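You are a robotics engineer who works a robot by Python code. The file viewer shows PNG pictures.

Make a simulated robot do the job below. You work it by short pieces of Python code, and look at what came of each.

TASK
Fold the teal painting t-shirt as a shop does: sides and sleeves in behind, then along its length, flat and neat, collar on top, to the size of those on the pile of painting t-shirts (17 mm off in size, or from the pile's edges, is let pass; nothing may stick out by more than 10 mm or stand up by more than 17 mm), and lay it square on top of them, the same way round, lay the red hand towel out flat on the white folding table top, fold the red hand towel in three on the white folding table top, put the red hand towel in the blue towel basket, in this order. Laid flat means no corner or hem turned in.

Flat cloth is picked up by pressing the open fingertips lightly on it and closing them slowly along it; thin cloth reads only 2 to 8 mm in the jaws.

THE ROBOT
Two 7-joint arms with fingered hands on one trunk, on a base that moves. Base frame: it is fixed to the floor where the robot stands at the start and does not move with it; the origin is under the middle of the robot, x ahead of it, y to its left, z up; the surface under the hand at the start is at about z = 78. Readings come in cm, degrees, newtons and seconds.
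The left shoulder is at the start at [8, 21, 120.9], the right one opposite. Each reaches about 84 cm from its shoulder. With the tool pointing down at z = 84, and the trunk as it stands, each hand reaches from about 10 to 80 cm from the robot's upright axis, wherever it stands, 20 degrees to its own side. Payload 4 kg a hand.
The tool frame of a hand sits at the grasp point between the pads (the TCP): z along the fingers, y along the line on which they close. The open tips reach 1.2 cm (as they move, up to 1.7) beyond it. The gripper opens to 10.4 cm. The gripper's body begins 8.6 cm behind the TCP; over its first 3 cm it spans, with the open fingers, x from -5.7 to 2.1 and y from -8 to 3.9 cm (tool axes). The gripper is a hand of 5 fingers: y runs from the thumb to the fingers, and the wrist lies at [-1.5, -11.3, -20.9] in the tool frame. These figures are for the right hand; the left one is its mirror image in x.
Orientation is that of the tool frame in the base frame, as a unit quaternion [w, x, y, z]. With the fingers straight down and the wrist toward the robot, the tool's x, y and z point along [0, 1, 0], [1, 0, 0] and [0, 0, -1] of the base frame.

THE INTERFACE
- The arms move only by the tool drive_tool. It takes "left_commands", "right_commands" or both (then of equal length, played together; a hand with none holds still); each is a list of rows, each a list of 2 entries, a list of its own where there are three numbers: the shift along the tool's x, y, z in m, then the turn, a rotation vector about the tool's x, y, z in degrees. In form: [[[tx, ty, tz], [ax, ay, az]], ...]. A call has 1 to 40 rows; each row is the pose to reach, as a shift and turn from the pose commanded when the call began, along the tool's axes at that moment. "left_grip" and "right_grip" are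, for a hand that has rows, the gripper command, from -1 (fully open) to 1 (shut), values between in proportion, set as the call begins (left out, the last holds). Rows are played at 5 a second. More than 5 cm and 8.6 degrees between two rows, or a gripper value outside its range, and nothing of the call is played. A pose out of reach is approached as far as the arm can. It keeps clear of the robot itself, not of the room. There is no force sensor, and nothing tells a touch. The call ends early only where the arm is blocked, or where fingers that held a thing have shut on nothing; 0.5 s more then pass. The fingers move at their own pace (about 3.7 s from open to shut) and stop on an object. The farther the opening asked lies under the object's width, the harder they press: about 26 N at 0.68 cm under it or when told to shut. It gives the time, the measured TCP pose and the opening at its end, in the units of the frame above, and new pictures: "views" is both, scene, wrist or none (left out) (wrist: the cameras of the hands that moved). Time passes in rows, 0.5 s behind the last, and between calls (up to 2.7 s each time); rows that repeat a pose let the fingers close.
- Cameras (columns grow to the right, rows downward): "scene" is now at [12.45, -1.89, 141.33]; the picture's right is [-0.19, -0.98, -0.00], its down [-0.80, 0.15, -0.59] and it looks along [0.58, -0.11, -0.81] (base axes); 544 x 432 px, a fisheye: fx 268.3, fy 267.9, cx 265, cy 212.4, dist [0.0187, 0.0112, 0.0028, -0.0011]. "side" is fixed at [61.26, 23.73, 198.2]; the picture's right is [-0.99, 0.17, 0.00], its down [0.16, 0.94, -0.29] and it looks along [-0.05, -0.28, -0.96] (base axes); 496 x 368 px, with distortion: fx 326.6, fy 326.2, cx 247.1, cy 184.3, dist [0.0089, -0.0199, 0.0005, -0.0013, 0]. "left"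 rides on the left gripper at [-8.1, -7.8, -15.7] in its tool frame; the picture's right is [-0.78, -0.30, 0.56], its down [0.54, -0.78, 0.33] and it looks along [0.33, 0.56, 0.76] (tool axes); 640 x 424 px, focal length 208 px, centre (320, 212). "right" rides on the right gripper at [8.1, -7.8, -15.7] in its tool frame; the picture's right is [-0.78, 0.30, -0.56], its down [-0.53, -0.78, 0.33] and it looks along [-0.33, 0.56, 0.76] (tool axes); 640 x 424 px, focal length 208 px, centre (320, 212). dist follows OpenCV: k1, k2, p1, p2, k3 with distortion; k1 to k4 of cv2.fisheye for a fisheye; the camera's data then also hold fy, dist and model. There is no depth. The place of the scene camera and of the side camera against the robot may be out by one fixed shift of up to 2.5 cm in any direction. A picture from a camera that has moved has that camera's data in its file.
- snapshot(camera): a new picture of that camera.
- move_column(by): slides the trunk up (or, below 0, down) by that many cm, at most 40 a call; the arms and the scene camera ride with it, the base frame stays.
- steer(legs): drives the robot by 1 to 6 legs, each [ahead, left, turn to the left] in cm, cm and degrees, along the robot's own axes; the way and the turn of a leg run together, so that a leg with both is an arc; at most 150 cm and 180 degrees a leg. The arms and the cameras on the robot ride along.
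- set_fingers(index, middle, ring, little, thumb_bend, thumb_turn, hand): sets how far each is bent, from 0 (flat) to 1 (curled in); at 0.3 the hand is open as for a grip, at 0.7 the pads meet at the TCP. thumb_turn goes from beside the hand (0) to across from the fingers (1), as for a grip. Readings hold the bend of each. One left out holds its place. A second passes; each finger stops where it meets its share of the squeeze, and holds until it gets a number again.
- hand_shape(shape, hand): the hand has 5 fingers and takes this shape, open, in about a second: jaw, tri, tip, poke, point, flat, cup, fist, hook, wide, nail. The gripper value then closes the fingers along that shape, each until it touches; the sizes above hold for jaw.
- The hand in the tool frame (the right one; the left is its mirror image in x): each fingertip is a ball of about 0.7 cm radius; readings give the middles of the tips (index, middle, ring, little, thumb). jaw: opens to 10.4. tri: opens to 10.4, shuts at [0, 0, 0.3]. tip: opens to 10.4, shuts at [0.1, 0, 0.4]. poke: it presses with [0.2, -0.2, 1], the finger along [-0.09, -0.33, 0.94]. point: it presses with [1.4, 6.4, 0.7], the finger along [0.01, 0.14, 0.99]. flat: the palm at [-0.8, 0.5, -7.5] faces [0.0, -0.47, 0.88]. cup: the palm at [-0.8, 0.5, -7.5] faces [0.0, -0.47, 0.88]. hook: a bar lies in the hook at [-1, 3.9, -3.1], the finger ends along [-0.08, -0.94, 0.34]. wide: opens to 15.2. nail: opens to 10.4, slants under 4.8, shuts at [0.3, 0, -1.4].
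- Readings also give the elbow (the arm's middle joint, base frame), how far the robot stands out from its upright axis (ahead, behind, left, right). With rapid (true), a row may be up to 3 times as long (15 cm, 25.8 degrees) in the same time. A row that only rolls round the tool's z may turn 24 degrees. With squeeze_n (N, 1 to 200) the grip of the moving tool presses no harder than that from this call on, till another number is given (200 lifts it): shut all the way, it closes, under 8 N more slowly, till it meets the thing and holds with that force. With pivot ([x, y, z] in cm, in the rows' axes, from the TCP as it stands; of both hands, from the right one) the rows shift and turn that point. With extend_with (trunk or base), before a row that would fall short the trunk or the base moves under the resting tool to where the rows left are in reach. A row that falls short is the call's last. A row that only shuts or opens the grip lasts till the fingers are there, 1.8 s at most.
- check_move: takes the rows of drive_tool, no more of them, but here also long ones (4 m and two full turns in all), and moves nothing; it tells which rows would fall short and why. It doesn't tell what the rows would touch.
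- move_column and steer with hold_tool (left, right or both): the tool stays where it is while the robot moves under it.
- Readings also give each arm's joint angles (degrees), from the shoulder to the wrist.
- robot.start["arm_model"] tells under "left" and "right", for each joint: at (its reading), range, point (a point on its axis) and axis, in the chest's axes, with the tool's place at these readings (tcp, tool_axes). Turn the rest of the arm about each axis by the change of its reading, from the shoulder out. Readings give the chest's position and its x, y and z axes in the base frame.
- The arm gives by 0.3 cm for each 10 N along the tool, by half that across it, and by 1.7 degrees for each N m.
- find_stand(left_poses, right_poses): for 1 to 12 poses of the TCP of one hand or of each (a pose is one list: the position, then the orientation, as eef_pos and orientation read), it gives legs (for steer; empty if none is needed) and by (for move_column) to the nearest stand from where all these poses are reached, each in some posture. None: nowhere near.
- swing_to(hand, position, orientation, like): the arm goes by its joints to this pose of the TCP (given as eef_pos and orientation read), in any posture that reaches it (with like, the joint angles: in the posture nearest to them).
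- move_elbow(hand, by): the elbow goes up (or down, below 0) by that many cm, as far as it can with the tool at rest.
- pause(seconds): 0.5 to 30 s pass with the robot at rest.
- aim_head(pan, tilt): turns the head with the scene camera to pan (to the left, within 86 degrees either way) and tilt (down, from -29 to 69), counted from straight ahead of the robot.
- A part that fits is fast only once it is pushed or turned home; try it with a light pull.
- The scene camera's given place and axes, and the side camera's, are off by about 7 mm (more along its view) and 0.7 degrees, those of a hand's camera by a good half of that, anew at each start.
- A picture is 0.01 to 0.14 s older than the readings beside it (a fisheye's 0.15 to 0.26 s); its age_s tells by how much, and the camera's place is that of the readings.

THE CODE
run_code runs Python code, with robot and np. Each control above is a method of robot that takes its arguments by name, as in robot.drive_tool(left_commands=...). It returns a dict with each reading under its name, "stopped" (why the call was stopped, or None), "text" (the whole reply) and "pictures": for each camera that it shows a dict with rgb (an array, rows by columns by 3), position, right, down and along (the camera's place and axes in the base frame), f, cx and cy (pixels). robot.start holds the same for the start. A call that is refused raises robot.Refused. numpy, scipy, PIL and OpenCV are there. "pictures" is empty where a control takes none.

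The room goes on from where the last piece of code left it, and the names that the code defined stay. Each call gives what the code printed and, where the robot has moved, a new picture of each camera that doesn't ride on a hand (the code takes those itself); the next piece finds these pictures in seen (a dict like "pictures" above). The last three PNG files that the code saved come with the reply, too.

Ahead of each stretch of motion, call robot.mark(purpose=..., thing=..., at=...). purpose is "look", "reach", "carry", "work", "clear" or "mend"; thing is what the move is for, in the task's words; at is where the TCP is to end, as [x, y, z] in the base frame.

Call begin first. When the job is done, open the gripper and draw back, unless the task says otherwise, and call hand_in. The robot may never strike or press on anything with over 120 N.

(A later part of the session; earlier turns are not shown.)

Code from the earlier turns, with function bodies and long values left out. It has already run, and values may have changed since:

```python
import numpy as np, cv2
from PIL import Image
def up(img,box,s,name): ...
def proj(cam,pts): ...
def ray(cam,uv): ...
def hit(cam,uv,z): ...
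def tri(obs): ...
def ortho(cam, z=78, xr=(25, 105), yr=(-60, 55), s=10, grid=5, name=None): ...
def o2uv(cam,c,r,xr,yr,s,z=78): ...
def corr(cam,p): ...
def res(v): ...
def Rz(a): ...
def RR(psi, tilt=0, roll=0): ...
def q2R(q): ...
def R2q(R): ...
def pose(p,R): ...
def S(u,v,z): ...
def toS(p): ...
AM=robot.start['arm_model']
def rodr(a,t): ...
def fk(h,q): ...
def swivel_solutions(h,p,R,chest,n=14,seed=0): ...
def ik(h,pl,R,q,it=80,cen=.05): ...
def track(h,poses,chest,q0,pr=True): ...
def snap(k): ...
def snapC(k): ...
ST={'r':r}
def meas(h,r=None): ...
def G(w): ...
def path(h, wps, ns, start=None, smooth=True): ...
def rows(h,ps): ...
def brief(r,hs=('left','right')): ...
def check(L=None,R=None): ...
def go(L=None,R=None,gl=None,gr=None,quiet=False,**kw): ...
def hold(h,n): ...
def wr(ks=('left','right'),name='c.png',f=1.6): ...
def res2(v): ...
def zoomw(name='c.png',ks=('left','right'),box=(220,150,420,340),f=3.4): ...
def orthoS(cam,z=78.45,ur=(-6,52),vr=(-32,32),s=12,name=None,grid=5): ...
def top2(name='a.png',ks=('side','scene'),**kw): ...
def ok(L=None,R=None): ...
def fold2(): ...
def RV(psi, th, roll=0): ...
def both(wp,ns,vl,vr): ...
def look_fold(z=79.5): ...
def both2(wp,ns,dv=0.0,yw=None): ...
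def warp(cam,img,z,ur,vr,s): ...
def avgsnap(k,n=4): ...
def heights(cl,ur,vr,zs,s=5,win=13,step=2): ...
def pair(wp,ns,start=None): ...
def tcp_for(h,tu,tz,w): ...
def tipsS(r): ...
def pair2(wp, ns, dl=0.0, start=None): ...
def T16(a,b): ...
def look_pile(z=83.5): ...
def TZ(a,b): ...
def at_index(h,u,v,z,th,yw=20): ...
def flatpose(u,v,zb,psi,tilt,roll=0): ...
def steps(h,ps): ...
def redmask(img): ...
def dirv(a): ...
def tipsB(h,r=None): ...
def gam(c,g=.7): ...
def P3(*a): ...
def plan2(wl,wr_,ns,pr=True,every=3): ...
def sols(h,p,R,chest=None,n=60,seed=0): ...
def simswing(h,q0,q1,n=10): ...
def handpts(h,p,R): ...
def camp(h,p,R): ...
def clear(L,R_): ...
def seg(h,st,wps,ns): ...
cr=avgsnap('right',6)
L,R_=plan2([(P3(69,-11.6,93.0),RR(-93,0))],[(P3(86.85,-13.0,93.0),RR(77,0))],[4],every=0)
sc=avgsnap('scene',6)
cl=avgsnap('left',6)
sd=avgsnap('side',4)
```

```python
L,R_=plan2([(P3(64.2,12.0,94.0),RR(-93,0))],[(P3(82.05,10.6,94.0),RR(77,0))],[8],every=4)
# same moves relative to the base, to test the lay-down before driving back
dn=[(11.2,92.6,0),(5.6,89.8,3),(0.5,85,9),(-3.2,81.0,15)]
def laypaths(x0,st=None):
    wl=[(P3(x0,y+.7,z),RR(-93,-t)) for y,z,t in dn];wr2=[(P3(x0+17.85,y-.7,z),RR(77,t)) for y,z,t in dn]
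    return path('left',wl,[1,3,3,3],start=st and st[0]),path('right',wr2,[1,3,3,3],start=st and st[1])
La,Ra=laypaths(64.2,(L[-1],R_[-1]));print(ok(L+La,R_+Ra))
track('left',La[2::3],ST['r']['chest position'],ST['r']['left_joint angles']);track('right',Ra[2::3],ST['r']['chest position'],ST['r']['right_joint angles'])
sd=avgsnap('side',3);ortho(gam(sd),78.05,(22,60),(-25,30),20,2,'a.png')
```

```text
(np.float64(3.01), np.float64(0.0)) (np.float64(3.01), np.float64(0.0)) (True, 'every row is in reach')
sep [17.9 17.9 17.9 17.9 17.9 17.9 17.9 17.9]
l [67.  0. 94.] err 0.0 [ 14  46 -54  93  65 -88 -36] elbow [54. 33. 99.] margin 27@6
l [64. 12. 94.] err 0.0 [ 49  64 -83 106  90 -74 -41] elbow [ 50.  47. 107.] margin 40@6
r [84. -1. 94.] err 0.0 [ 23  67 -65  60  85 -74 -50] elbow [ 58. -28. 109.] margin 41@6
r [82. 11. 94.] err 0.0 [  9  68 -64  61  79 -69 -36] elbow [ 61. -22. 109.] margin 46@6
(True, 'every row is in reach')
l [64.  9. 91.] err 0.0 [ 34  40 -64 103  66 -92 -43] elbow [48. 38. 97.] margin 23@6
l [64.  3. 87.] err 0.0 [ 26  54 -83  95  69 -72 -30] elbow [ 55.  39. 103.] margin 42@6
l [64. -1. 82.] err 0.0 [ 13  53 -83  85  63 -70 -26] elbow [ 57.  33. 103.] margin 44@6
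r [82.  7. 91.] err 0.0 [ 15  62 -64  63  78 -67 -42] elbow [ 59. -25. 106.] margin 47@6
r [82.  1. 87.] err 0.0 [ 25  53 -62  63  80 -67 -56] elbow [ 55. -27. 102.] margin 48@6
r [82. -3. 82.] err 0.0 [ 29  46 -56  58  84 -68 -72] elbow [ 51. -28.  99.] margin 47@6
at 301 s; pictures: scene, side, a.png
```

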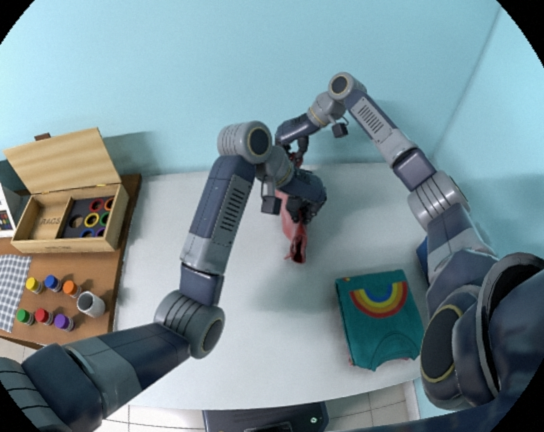

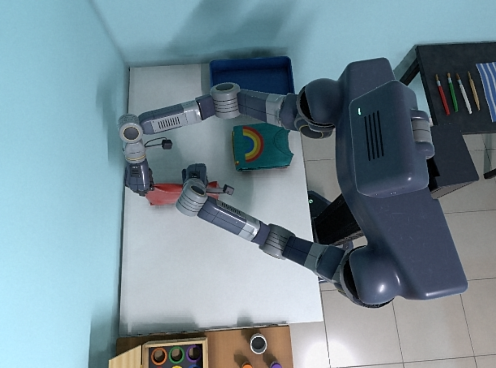

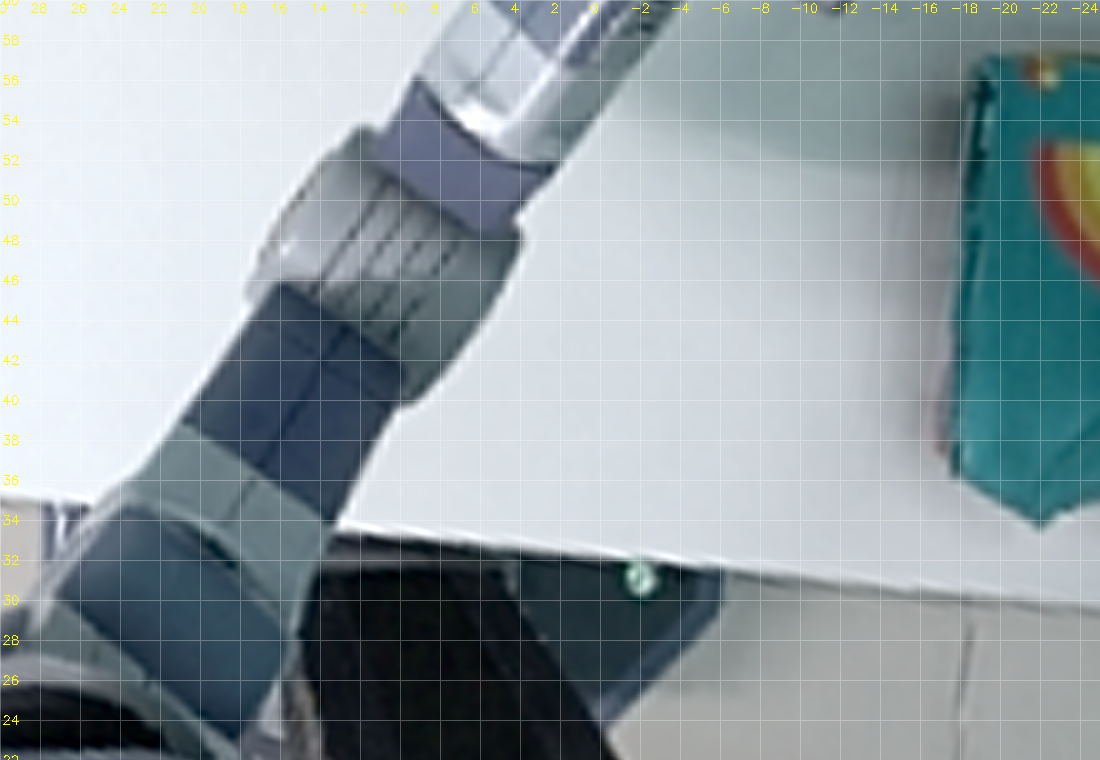

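```python
robot.mark(purpose='work',thing='red hand towel (finish the fold at the front of the table)',at=[57,10.5,94])
r=go(L,R_,quiet=True)
r=robot.steer(legs=[[-25,0,0]]);ST['r']=r;CMD={h:meas(h) for h in('left','right')}
print(r['stopped'],r['robot x, y, heading']);brief(r)
P4=wr()
```

```text
None [0.45, 4.86, 0.5]
t 304.7 stopped None chest z 120.85
  left [38.79 11.98 94.1 ] dev [0. 0. 0.] [0. 0. 0.] w 0.0 bend [0.69, 0.71, 0.71, 0.72, 0.68, 1.0] q [  12   29  -22  105   54 -115  -54] el [20.8, 29.6, 93.7]
    tips z [93.71 93.66 94.13 95.38 93.71] y [0.37, 0.32, 0.15, 0.2, -1.43]
  right [56.58 10.56 94.13] dev [0. 0. 0.] [0. 0. 0.] w 0.0 bend [0.67, 0.7, 0.72, 0.72, 0.69, 1.0] q [ 10  69 -66  61  80 -68 -35] el [35.7, -22.5, 109.3]
    tips z [93.58 93.63 94.12 95.27 93.73] y [0.54, 0.48, -0.04, 0.19, -1.05]
at 306 s; pictures: scene, side, c.png
```

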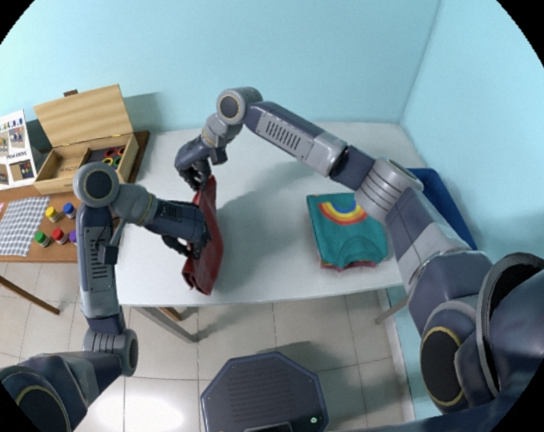

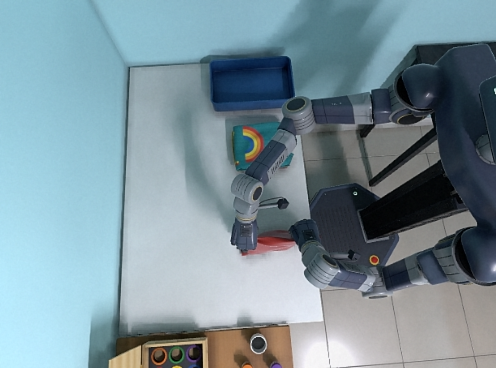

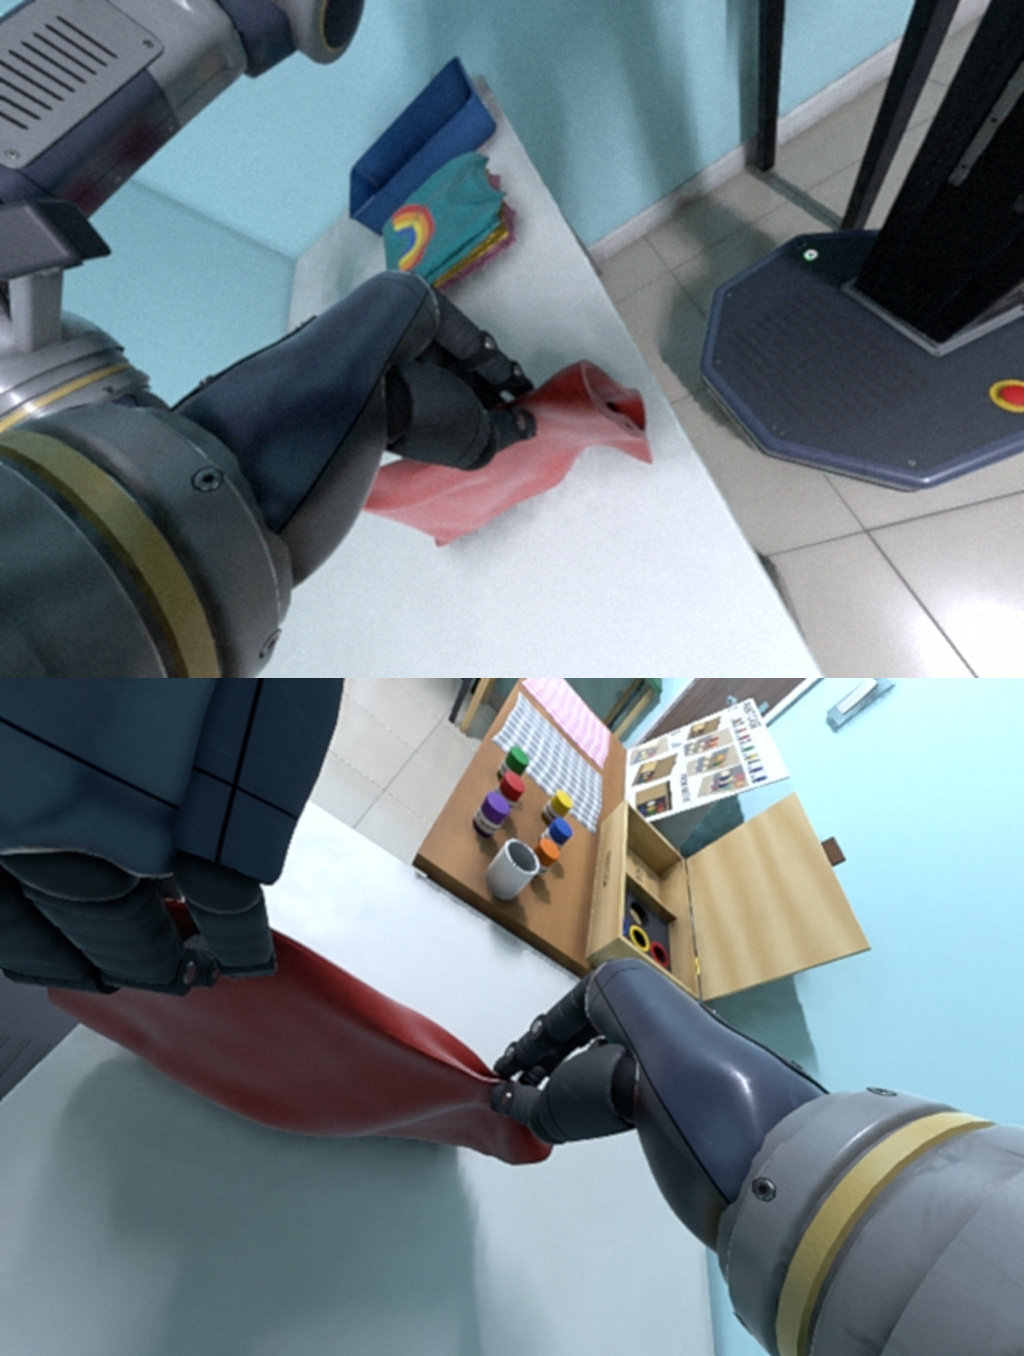

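```python
dn=[(10.6,93.0,0),(3.6,89.8,3),(-1.2,85,9),(-4.0,81.0,15)]
L,R_=plan2([(P3(39.3+.07*(y-11),y+.7,z),RR(-93,-t)) for y,z,t in dn],[(P3(57.1+.07*(y-11),y-.7,z),RR(77,t)) for y,z,t in dn],[1,3,3,3],every=0)
robot.mark(purpose='work',thing='red hand towel (lay the folded packet down)',at=[56,-4.7,81])
if ok(L,R_)[0]:
    r=go(L,R_)
    P4=wr()
    sd=snapC('side');sc=snapC('scene')
    Image.fromarray(np.hstack([ortho(gam(c),79.3,(28,68),(-14,18),20,2) for c in (sd,sc)])).save('a.png')
```

```text
(np.float64(2.92), np.float64(2.0)) (np.float64(2.93), np.float64(2.0)) (True, 'every row is in reach')
sep [17.9 17.9 17.9 17.9 17.9 17.9 17.9 17.9 17.9 17.9]
t 309.4 stopped None chest z 120.83
  left [38.44 -3.42 80.82] dev [ 0.19 -0.12 -0.18] [ 0.1  0.2 -0.2] w 0.0 bend [0.7, 0.71, 0.72, 0.72, 0.68, 1.0] q [-10  32 -40  81  35 -88 -40] el [22.9, 24.8, 94.5]
    tips z [80.35 80.4  80.8  81.97 80.82] y [0.34, 0.22, 0.01, 0.2, -1.43]
  right [56.2  -4.78 80.83] dev [ 0.15 -0.08 -0.17] [0.2 0.3 0.1] w 0.0 bend [0.66, 0.7, 0.72, 0.72, 0.69, 1.0] q [ 35  46 -62  58  90 -66 -77] el [25.0, -29.3, 99.3]
    tips z [80.58 80.53 80.79 81.96 80.29] y [0.71, 0.56, -0.04, 0.19, -0.95]
at 309 s; pictures: scene, side, c.png, a.png
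```

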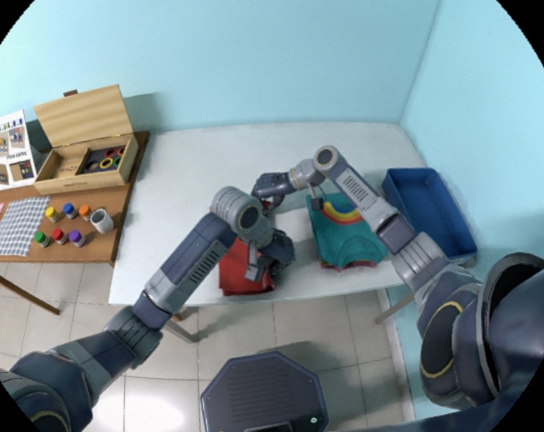

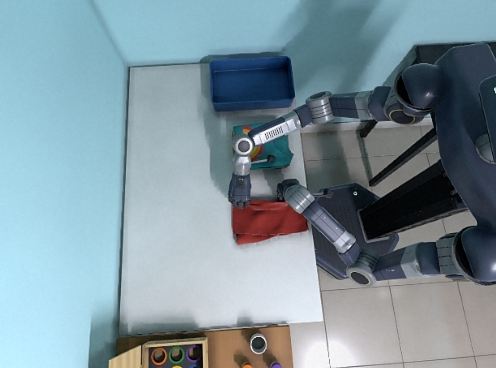

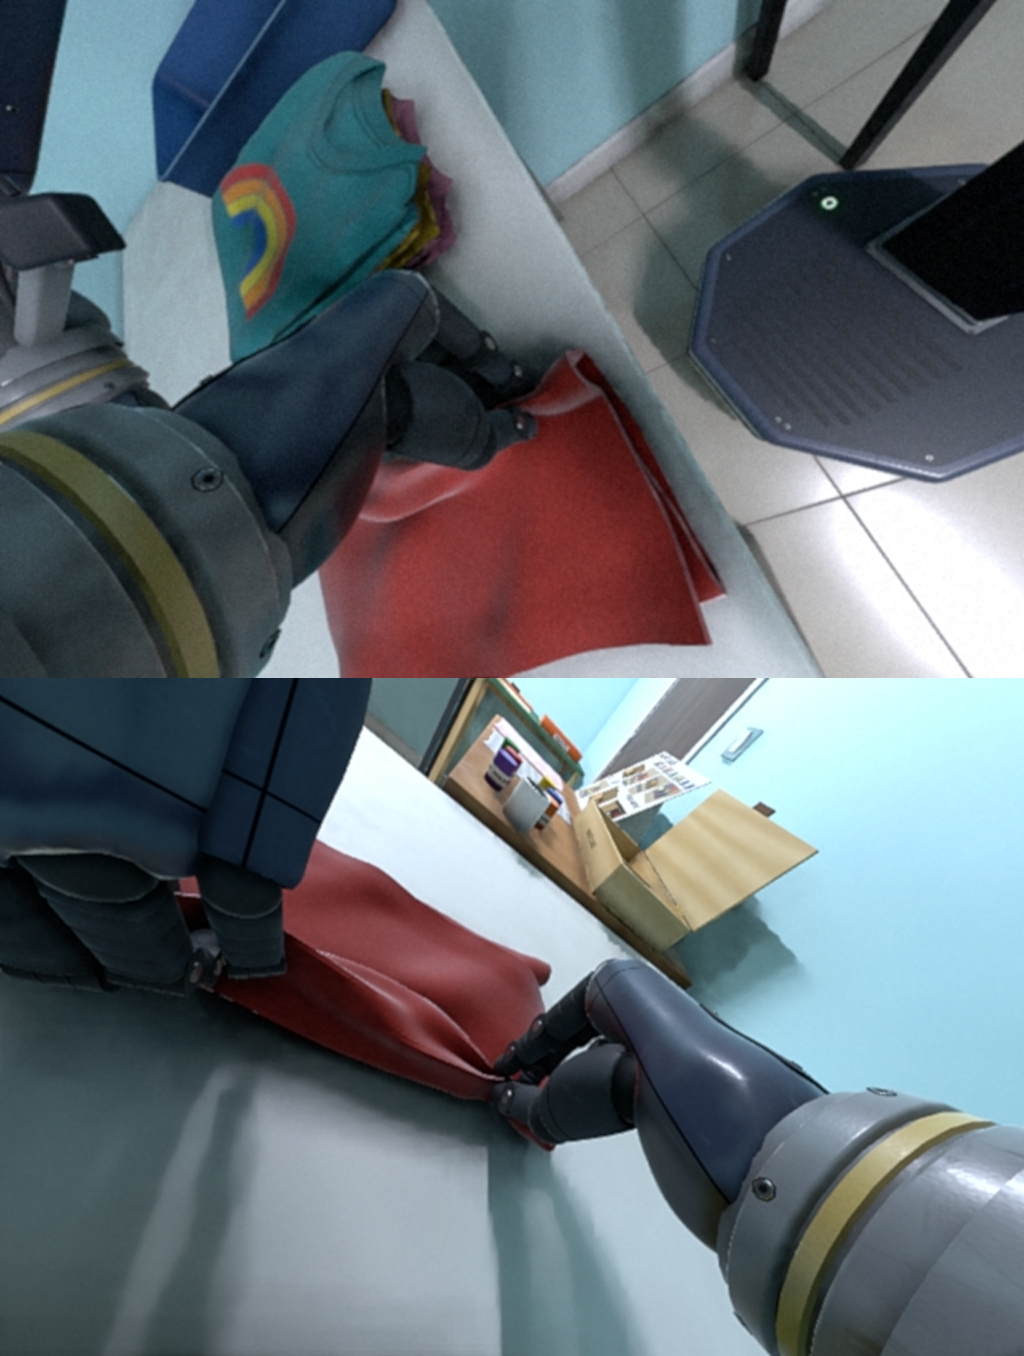

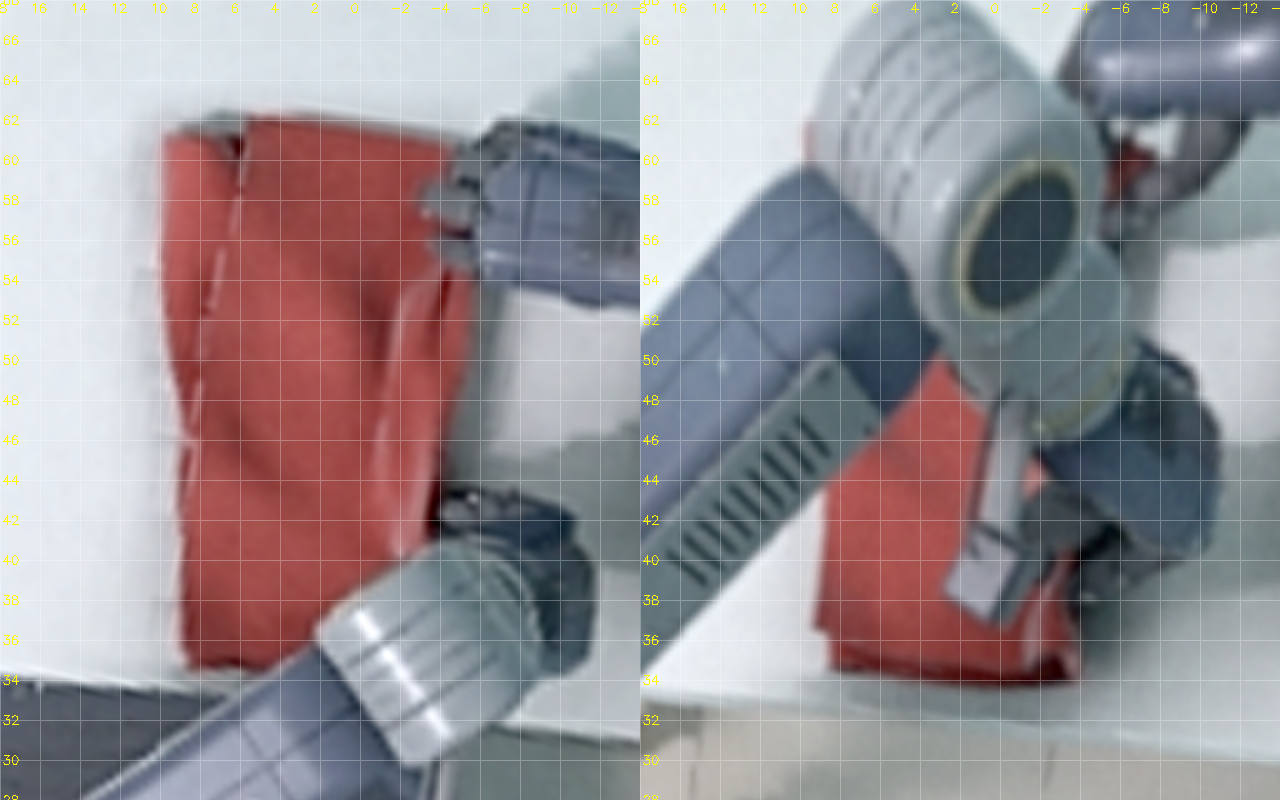

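```python
pl,Rl=CMD['left'];pr,Rr=CMD['right']
L,R_=plan2([(pl+[-.1,-1.6,.2],RR(-93,-10)),(pl+[-.1,-1.6,4],RR(-90,-5)),(P3(39,2,91),RR(-72,4)),(P3(42,16,92),RR(-45,12))],
           [(pr+[-.1,-1.5,.2],RR(77,10)),(pr+[-.1,-1.5,4],RR(77,6)),(P3(58,-7,90),RR(70,6)),(P3(61,-8,92),RR(58,10))],[5,2,3,4],every=0)
clear(L,R_)
robot.mark(purpose='clear',thing='red hand towel (folded in three)',at=[61,-8,92])
if ok(L,R_)[0]:
    r=go(L,R_,gl=G(5.6),gr=G(5.6))
    P4=wr()
    sd=avgsnap('side',3);sc=avgsnap('scene',3)
    Image.fromarray(np.hstack([ortho(gam(c),79.3,(28,68),(-14,18),20,2) for c in (sd,sc)])).save('a.png')
```

```text
(np.float64(4.14), np.float64(7.03)) (np.float64(2.32), np.float64(3.16)) (True, 'every row is in reach')
sep [17.9 17.9 17.8 17.8 17.8 17.8 17.8 18.2 19.4 21.  22.8 24.9 27.5 30.6]
camL-handR [26.4 26.4 26.4 26.5 26.5 26.6 26.8 28.2 30.4 32.7 34.6 36.5 38.5 40.6]
camR-handL [ 9.   9.   9.   9.   9.1  9.2  9.4 10.1 12.4 15.7 18.5 21.3 24.5 28.2]
t 312.7 stopped None chest z 120.8
  left [42.24 16.04 91.95] dev [ 0.24  0.04 -0.05] [0.2 0.2 0.2] w 5.57 bend [0.49, 0.49, 0.48, 0.49, 0.49, 1.0] q [ 20   6 -16 121  36 -89 -36] el [9.2, 26.9, 90.8]
    tips z [92.28 92.28 92.58 93.85 90.95] y [3.46, 3.55, 3.55, 3.84, -3.6]
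  right [61.23 -8.02 91.83] dev [ 0.23 -0.02 -0.17] [0.2 0.2 0.1] w 5.6 bend [0.49, 0.48, 0.49, 0.48, 0.49, 1.0] q [ 38  58 -62  69  80 -64 -43] el [27.3, -32.5, 104.0]
    tips z [92.08 92.14 92.44 93.68 90.94] y [3.46, 3.5, 3.46, 3.81, -3.64]
at 313 s; pictures: scene, side, c.png, a.png
```

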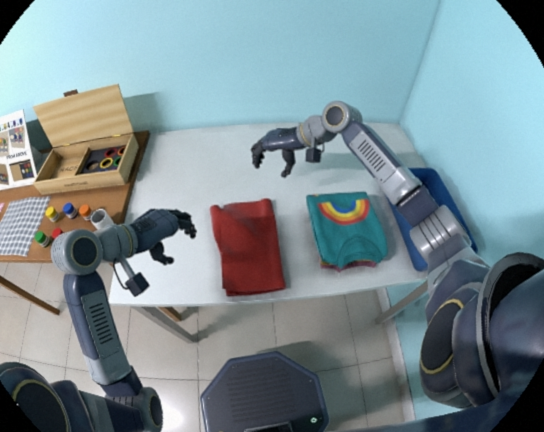

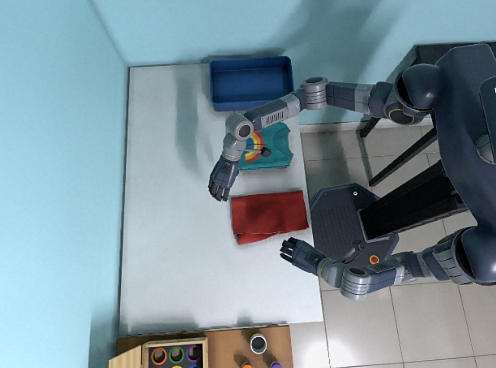

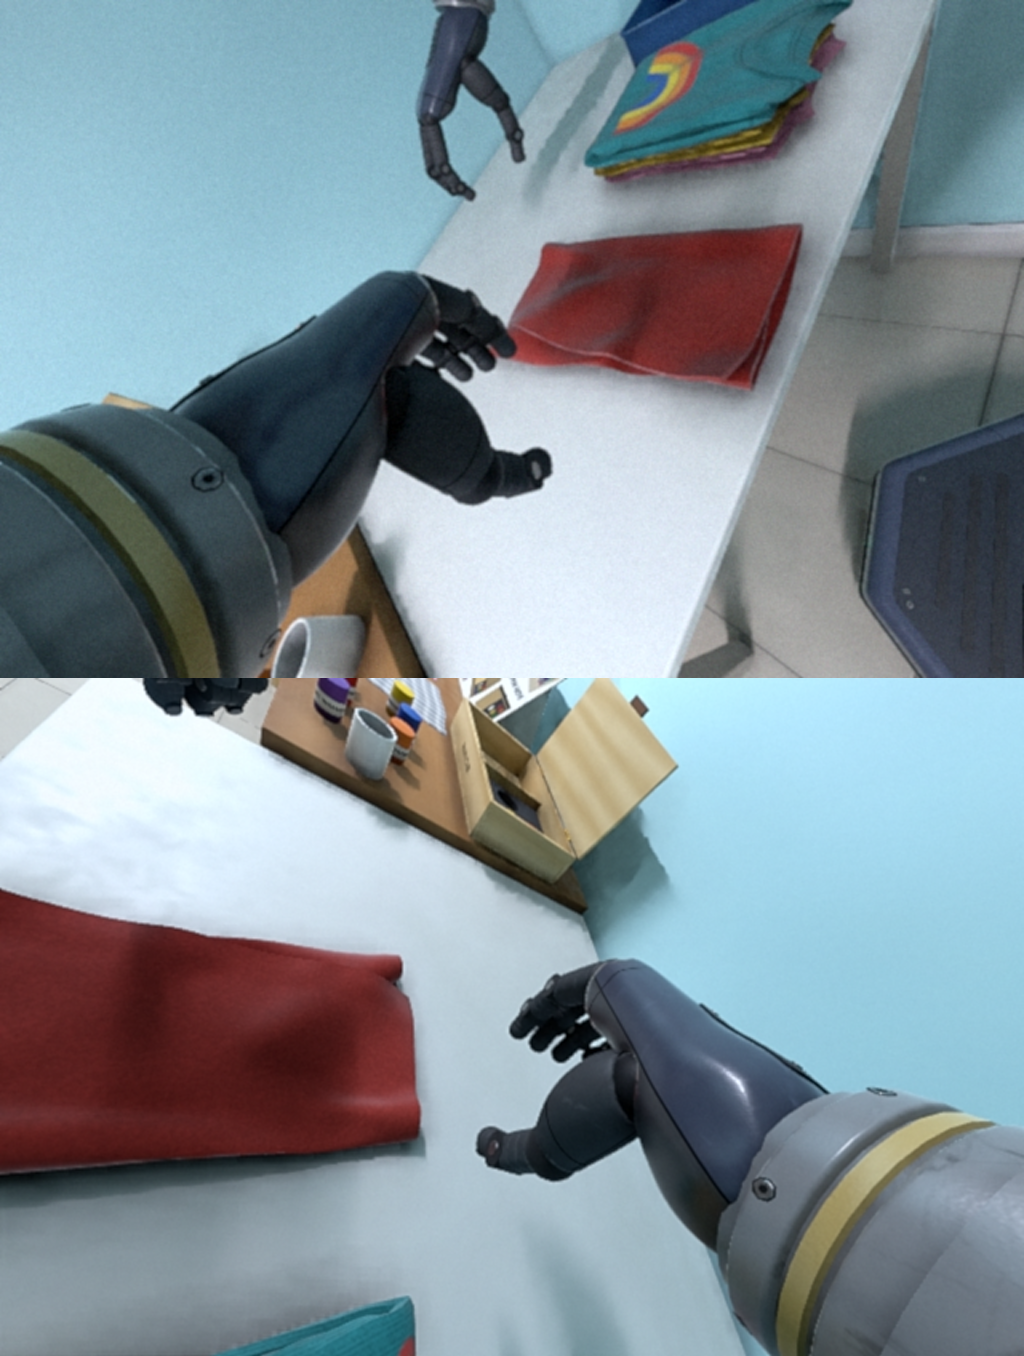

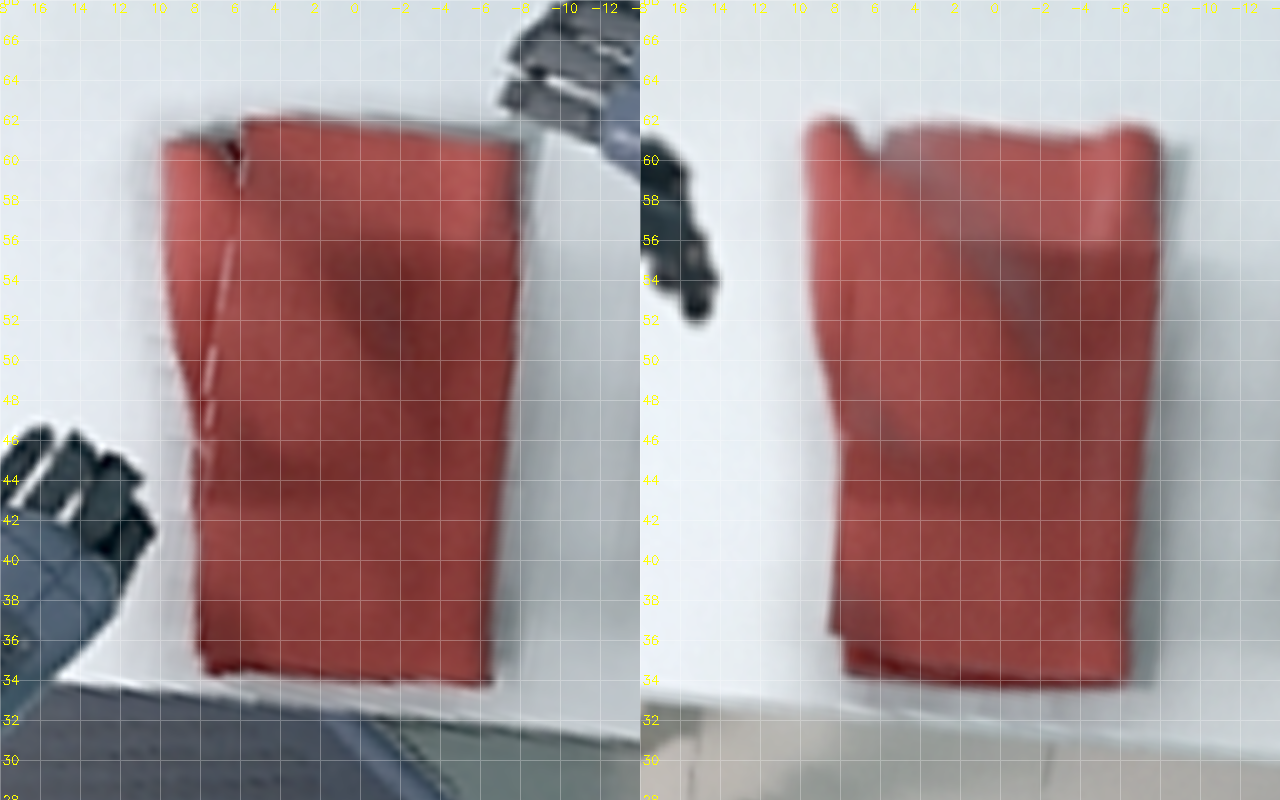

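```python
E_A=-5.3;EN=dirv(E_A)  # table normal (away from me)
def edge_x(y): return 32.5+(y-4)*np.tan(np.radians(-E_A))
yc=0.6;pe=P3(edge_x(yc),yc,0);print(pe)
for ps in (-5,8,20):
    print('psi',ps)
    for nm,p,t in (('press',pe+1.5*EN+[0,0,75.8],45),('clamp',pe-1.2*EN+[0,0,78.7],45),('hang',P3(46,0,110),10),('hang',P3(46,0,110),30)):
        q,e=ik('right',p-np.array(ST['r']['chest position']),RR(ps,t),[40,20,-30,110,20,-70,0]);print(nm,t,np.round(q),round(e,2),(fk('right',q)[2][3]+ST['r']['chest position']).round(0))
cl=avgsnap('left',4);up(gam(cl,.6)['rgb'],(300,120,600,280),5,'a.png')
sc=avgsnap('scene',4);up(gam(sc,.6)['rgb'],(100,270,420,360),4.5,'b.png')
```

```text
[32.18459154  0.6         0.        ]
psi -5
press 45 [ 20. -42. -36.  84.  23.  42. -40.] 0.0 [-12. -10. 100.]
clamp 45 [ 10. -45. -37.  91.  35.  46. -50.] 0.0 [-13. -13. 101.]
hang 10 [ 25. 104. -80. 116.  60. -97.  93.] 0.0 [ 34. -30. 128.]
hang 30 [-52.  31.  10. 126. -47. -94.  14.] 0.0 [17. -5. 94.]
psi 8
press 45 [ -8. -36. -24.  89.  36.  37. -42.] 0.0 [-10. -19.  97.]
clamp 45 [-13. -41. -25.  96.  43.  39. -49.] 0.0 [-12. -21.  99.]
hang 10 [ 32.  98. -76. 119.  58. -89.  77.] 0.0 [ 33. -33. 125.]
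hang 30 [-13.  31. -23. 131. -17. -99.  18.] 0.0 [ 22. -14.  94.]
psi 20
press 45 [-44. -34.  -5.  91.  51.  37. -44.] 0.0 [ -5. -29.  97.]
clamp 45 [-43. -39.  -9.  98.  55.  39. -51.] 0.0 [ -6. -30.  99.]
hang 10 [ 37.  92. -72. 119.  60. -82.  61.] 0.0 [ 31. -36. 121.]
hang 30 [ 26.  43. -54. 133.  14. -91.  32.] 0.0 [ 26. -26.  98.]
at 313 s; pictures: a.png, b.png
```

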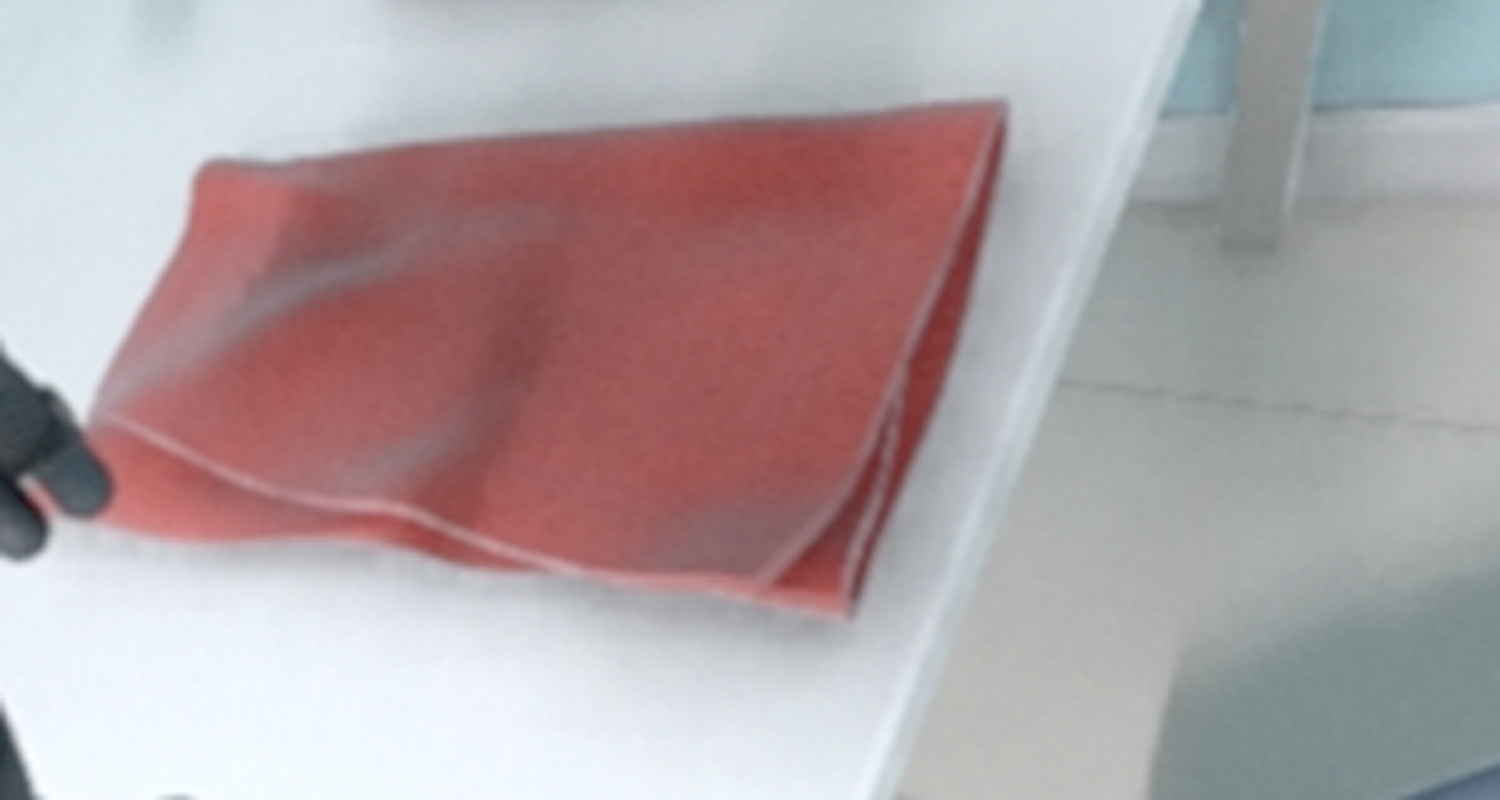

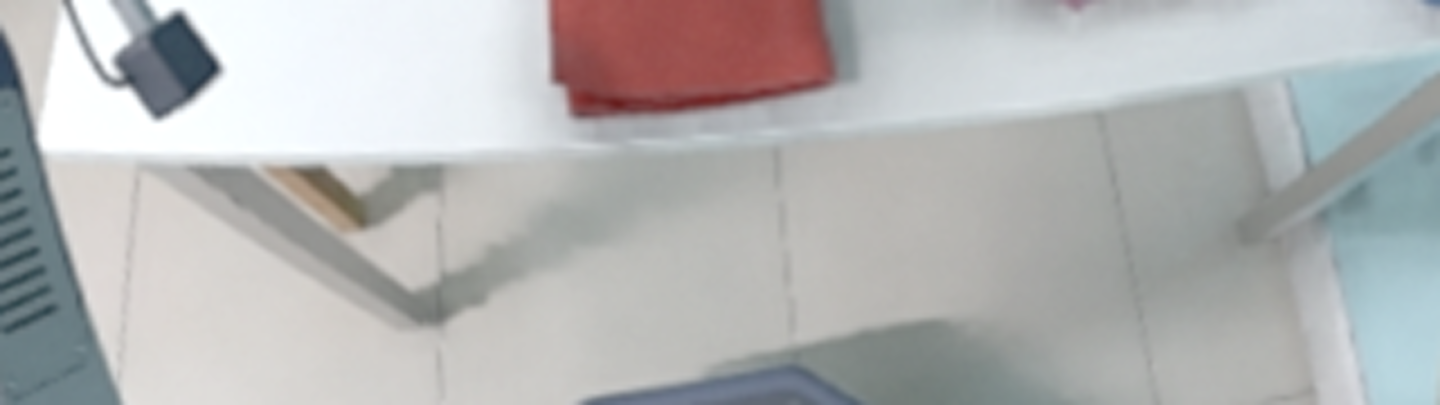

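```python
import inspect
sc=avgsnap('scene');sd=avgsnap('side')
Image.fromarray(np.vstack([cv2.resize(gam(sc)['rgb'],None,fx=1.8,fy=1.8,interpolation=cv2.INTER_CUBIC)])).save('a.png')
Image.fromarray(np.vstack([cv2.resize(gam(sd)['rgb'],None,fx=2.2,fy=2.2,interpolation=cv2.INTER_CUBIC)])).save('b.png')
cs=wr()
```

```text
at 313 s; pictures: a.png, b.png, c.png
```

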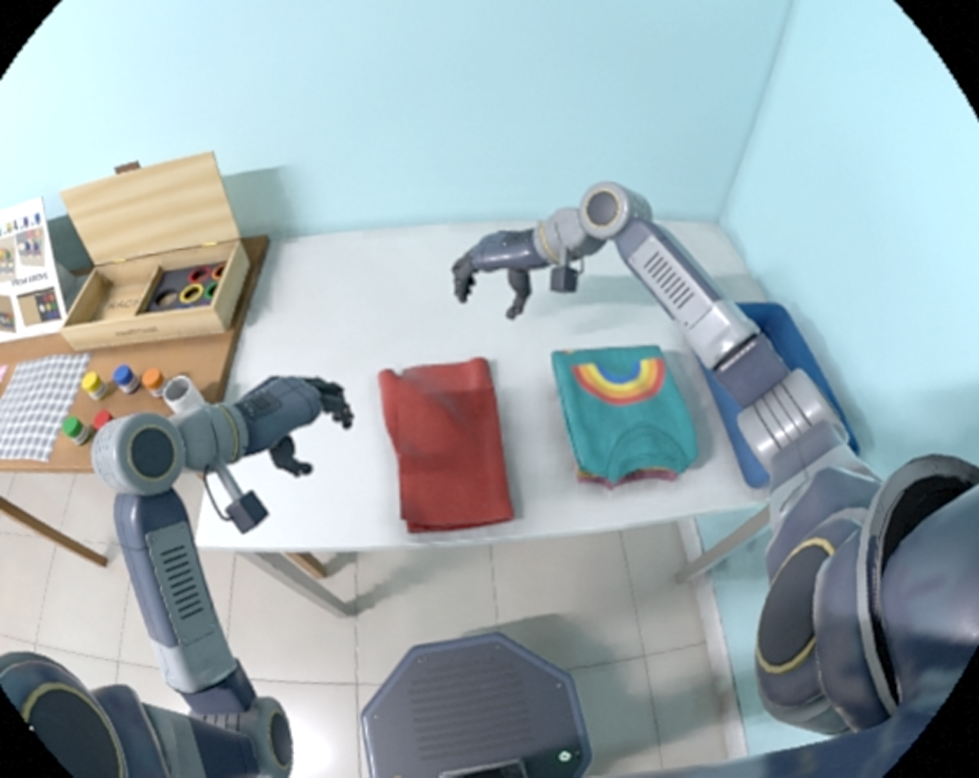

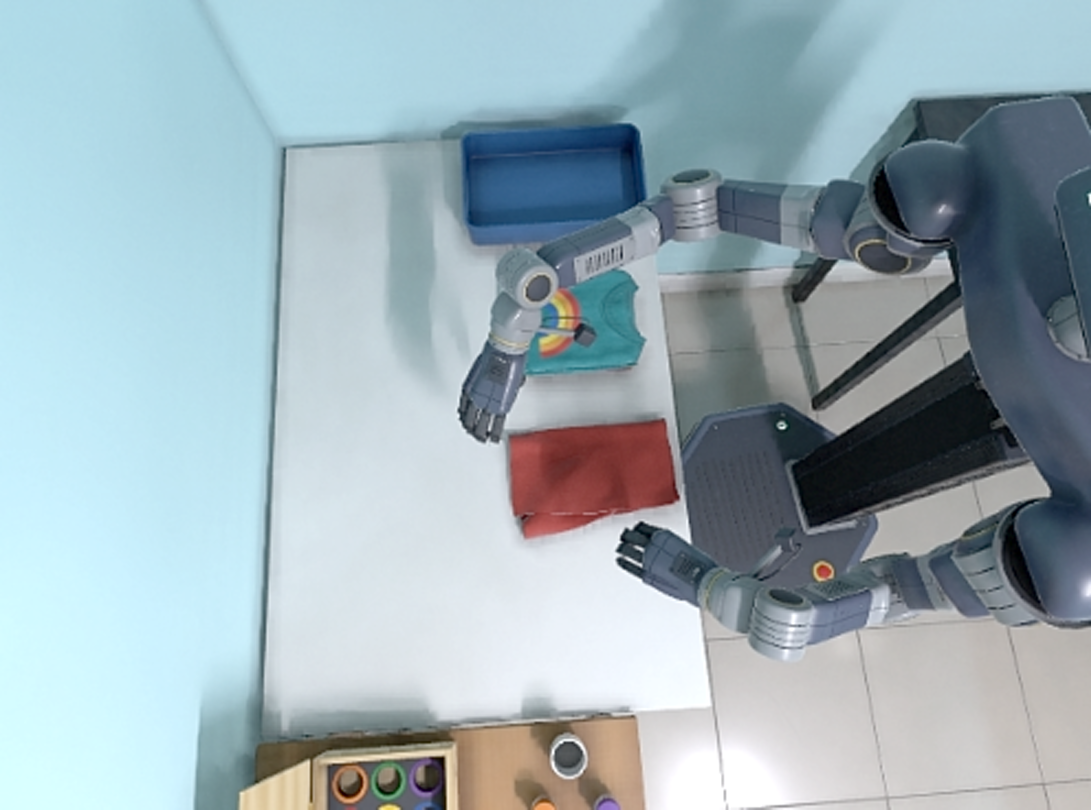

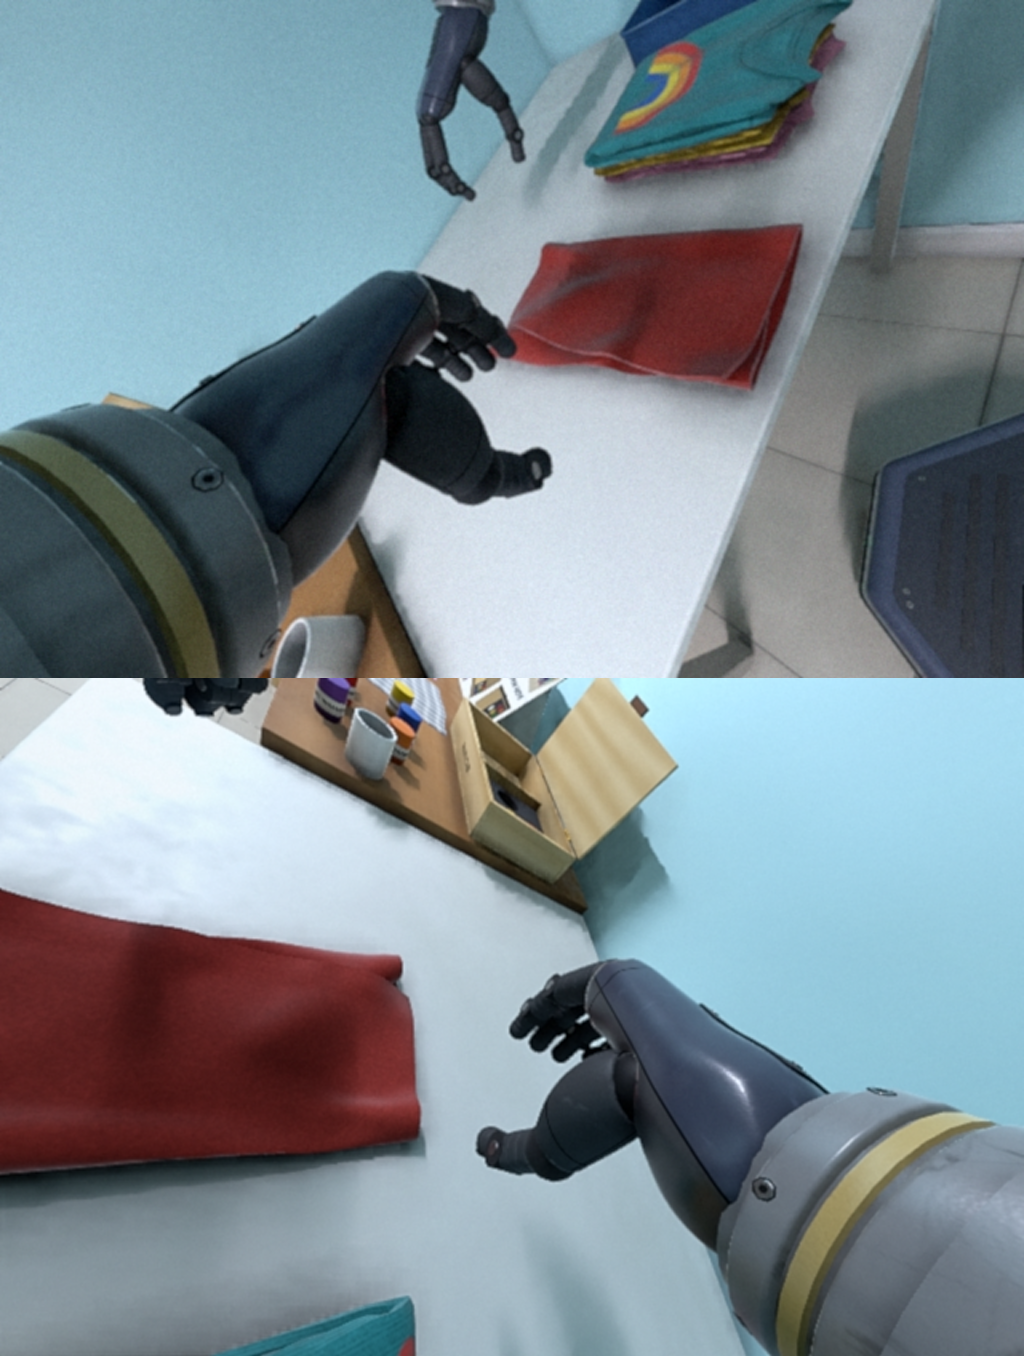

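```python
r=ST['r'];print(r['text'])
print(pe,EN,edge_x(0.6))
print(AM['right']['rg'])
ch=np.array(r['chest position'])
for psi in (-5,10,20):
  for dx,dz in ((0,0),(0,8),(-8,0),(-8,6)):
    R=RR(psi,45);p=P3(30,0.8,77)
    q,e=ik('right',p-(ch+[dx,0,dz]),R,[0,20,-20,110,40,-30,-10])
    el=fk('right',q)[2][3]+ch+[dx,0,dz]
    print(psi,dx,dz,np.round(q).astype(int),round(e,2),el.round(0))
a=ortho(gam(sd),79,(25,70),(-15,20),20,5);b=ortho(gam(sc),79,(25,70),(-15,20),20,5)
Image.fromarray(np.hstack([a,b])).save('a.png')
```

```text
time: 312.7
left_eef_pos: [42.24, 16.04, 91.95]
left_orientation: [0.094, 0.918, 0.382, 0.039]
left_grip_width: 5.57
left_shape: jaw
left_bend: [0.49, 0.49, 0.48, 0.49, 0.49, 1.0]
left_fingertips: [[-0.68, 3.46, 0.38], [1.03, 3.55, 0.4], [2.82, 3.55, 0.09], [4.28, 3.84, -1.15], [0.02, -3.6, 0.28]]
left_joint angles: [19.6, 5.5, -16.2, 121.2, 35.6, -89.0, -36.5]
left_elbow: [9.2, 26.9, 90.8]
right_eef_pos: [61.23, -8.02, 91.83]
right_orientation: [0.022, 0.274, 0.958, 0.085]
right_grip_width: 5.6
right_shape: jaw
right_bend: [0.49, 0.48, 0.49, 0.48, 0.49, 1.0]
right_fingertips: [[0.6, 3.46, 0.36], [-1.17, 3.5, 0.3], [-2.8, 3.46, -0.02], [-4.29, 3.81, -1.22], [-0.02, -3.64, 0.26]]
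right_joint angles: [38.1, 57.6, -62.0, 69.0, 80.2, -64.0, -43.3]
right_elbow: [27.3, -32.5, 104.0]
left joints allow a turn about the tool's z of: [200.0, -100.0]
right joints allow a turn about the tool's z of: [190.0, -70.0]
trunk travel left (down, up): [-58.4, 25.6]
robot x, y, heading: [0.46, 4.86, 0.5]
stands out: [67.0, 27.0, 29.0, 45.0]
chest position: [0.92, 4.98, 120.8]
chest axes: [[1.0, 0.0065, -0.0025], [-0.0065, 1.0, 0.0001], [0.0025, -0.0001, 1.0]]
head pan, tilt: [-10.7, 54.0]
[32.18459154  0.6         0.        ] [ 0.9957247  -0.09237059  0.        ] 32.184591536304254
[[-107.  107.]
 [ -66.  124.]
 [-147.  147.]
 [   2.  147.]
 [-164.  164.]
 [-115.  115.]
 [-172.  172.]]
-5 0 0 [ 14 -46 -36  87  26  47 -42] 0.0 [-14. -11. 101.]
-5 0 8 [ 21 -37 -37  66  21  55 -32] 0.0 [-10. -10. 106.]
-5 -8 0 [ 36 -43 -39  85   6  33 -31] 0.0 [-18.  -4. 100.]
-5 -8 6 [ 36 -34 -41  70  11  42 -30] 0.0 [-15.  -6. 103.]
10 0 0 [-14 -41 -24  92  39  41 -44] 0.0 [-11. -22.  99.]
10 0 8 [-23 -29 -23  71  45  53 -39] 0.0 [ -6. -23. 103.]
10 -8 0 [ -1 -32 -23  90  30  26 -38] 0.0 [-17. -17.  96.]
10 -8 6 [-19 -23 -18  75  43  39 -40] 0.0 [-12. -21. 100.]
20 0 0 [-44 -38 -11  94  54  42 -48] 0.0 [ -6. -30.  99.]
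20 0 8 [-47 -29 -10  73  49  51 -36] 0.0 [ -2. -28. 104.]
20 -8 0 [-44 -29   1  92  53  29 -46] 0.0 [-11. -27.  96.]
20 -8 6 [  60  -39  -23   77   99  -55 -144] 0.0 [-10.   1. 105.]
at 313 s; pictures: a.png
```

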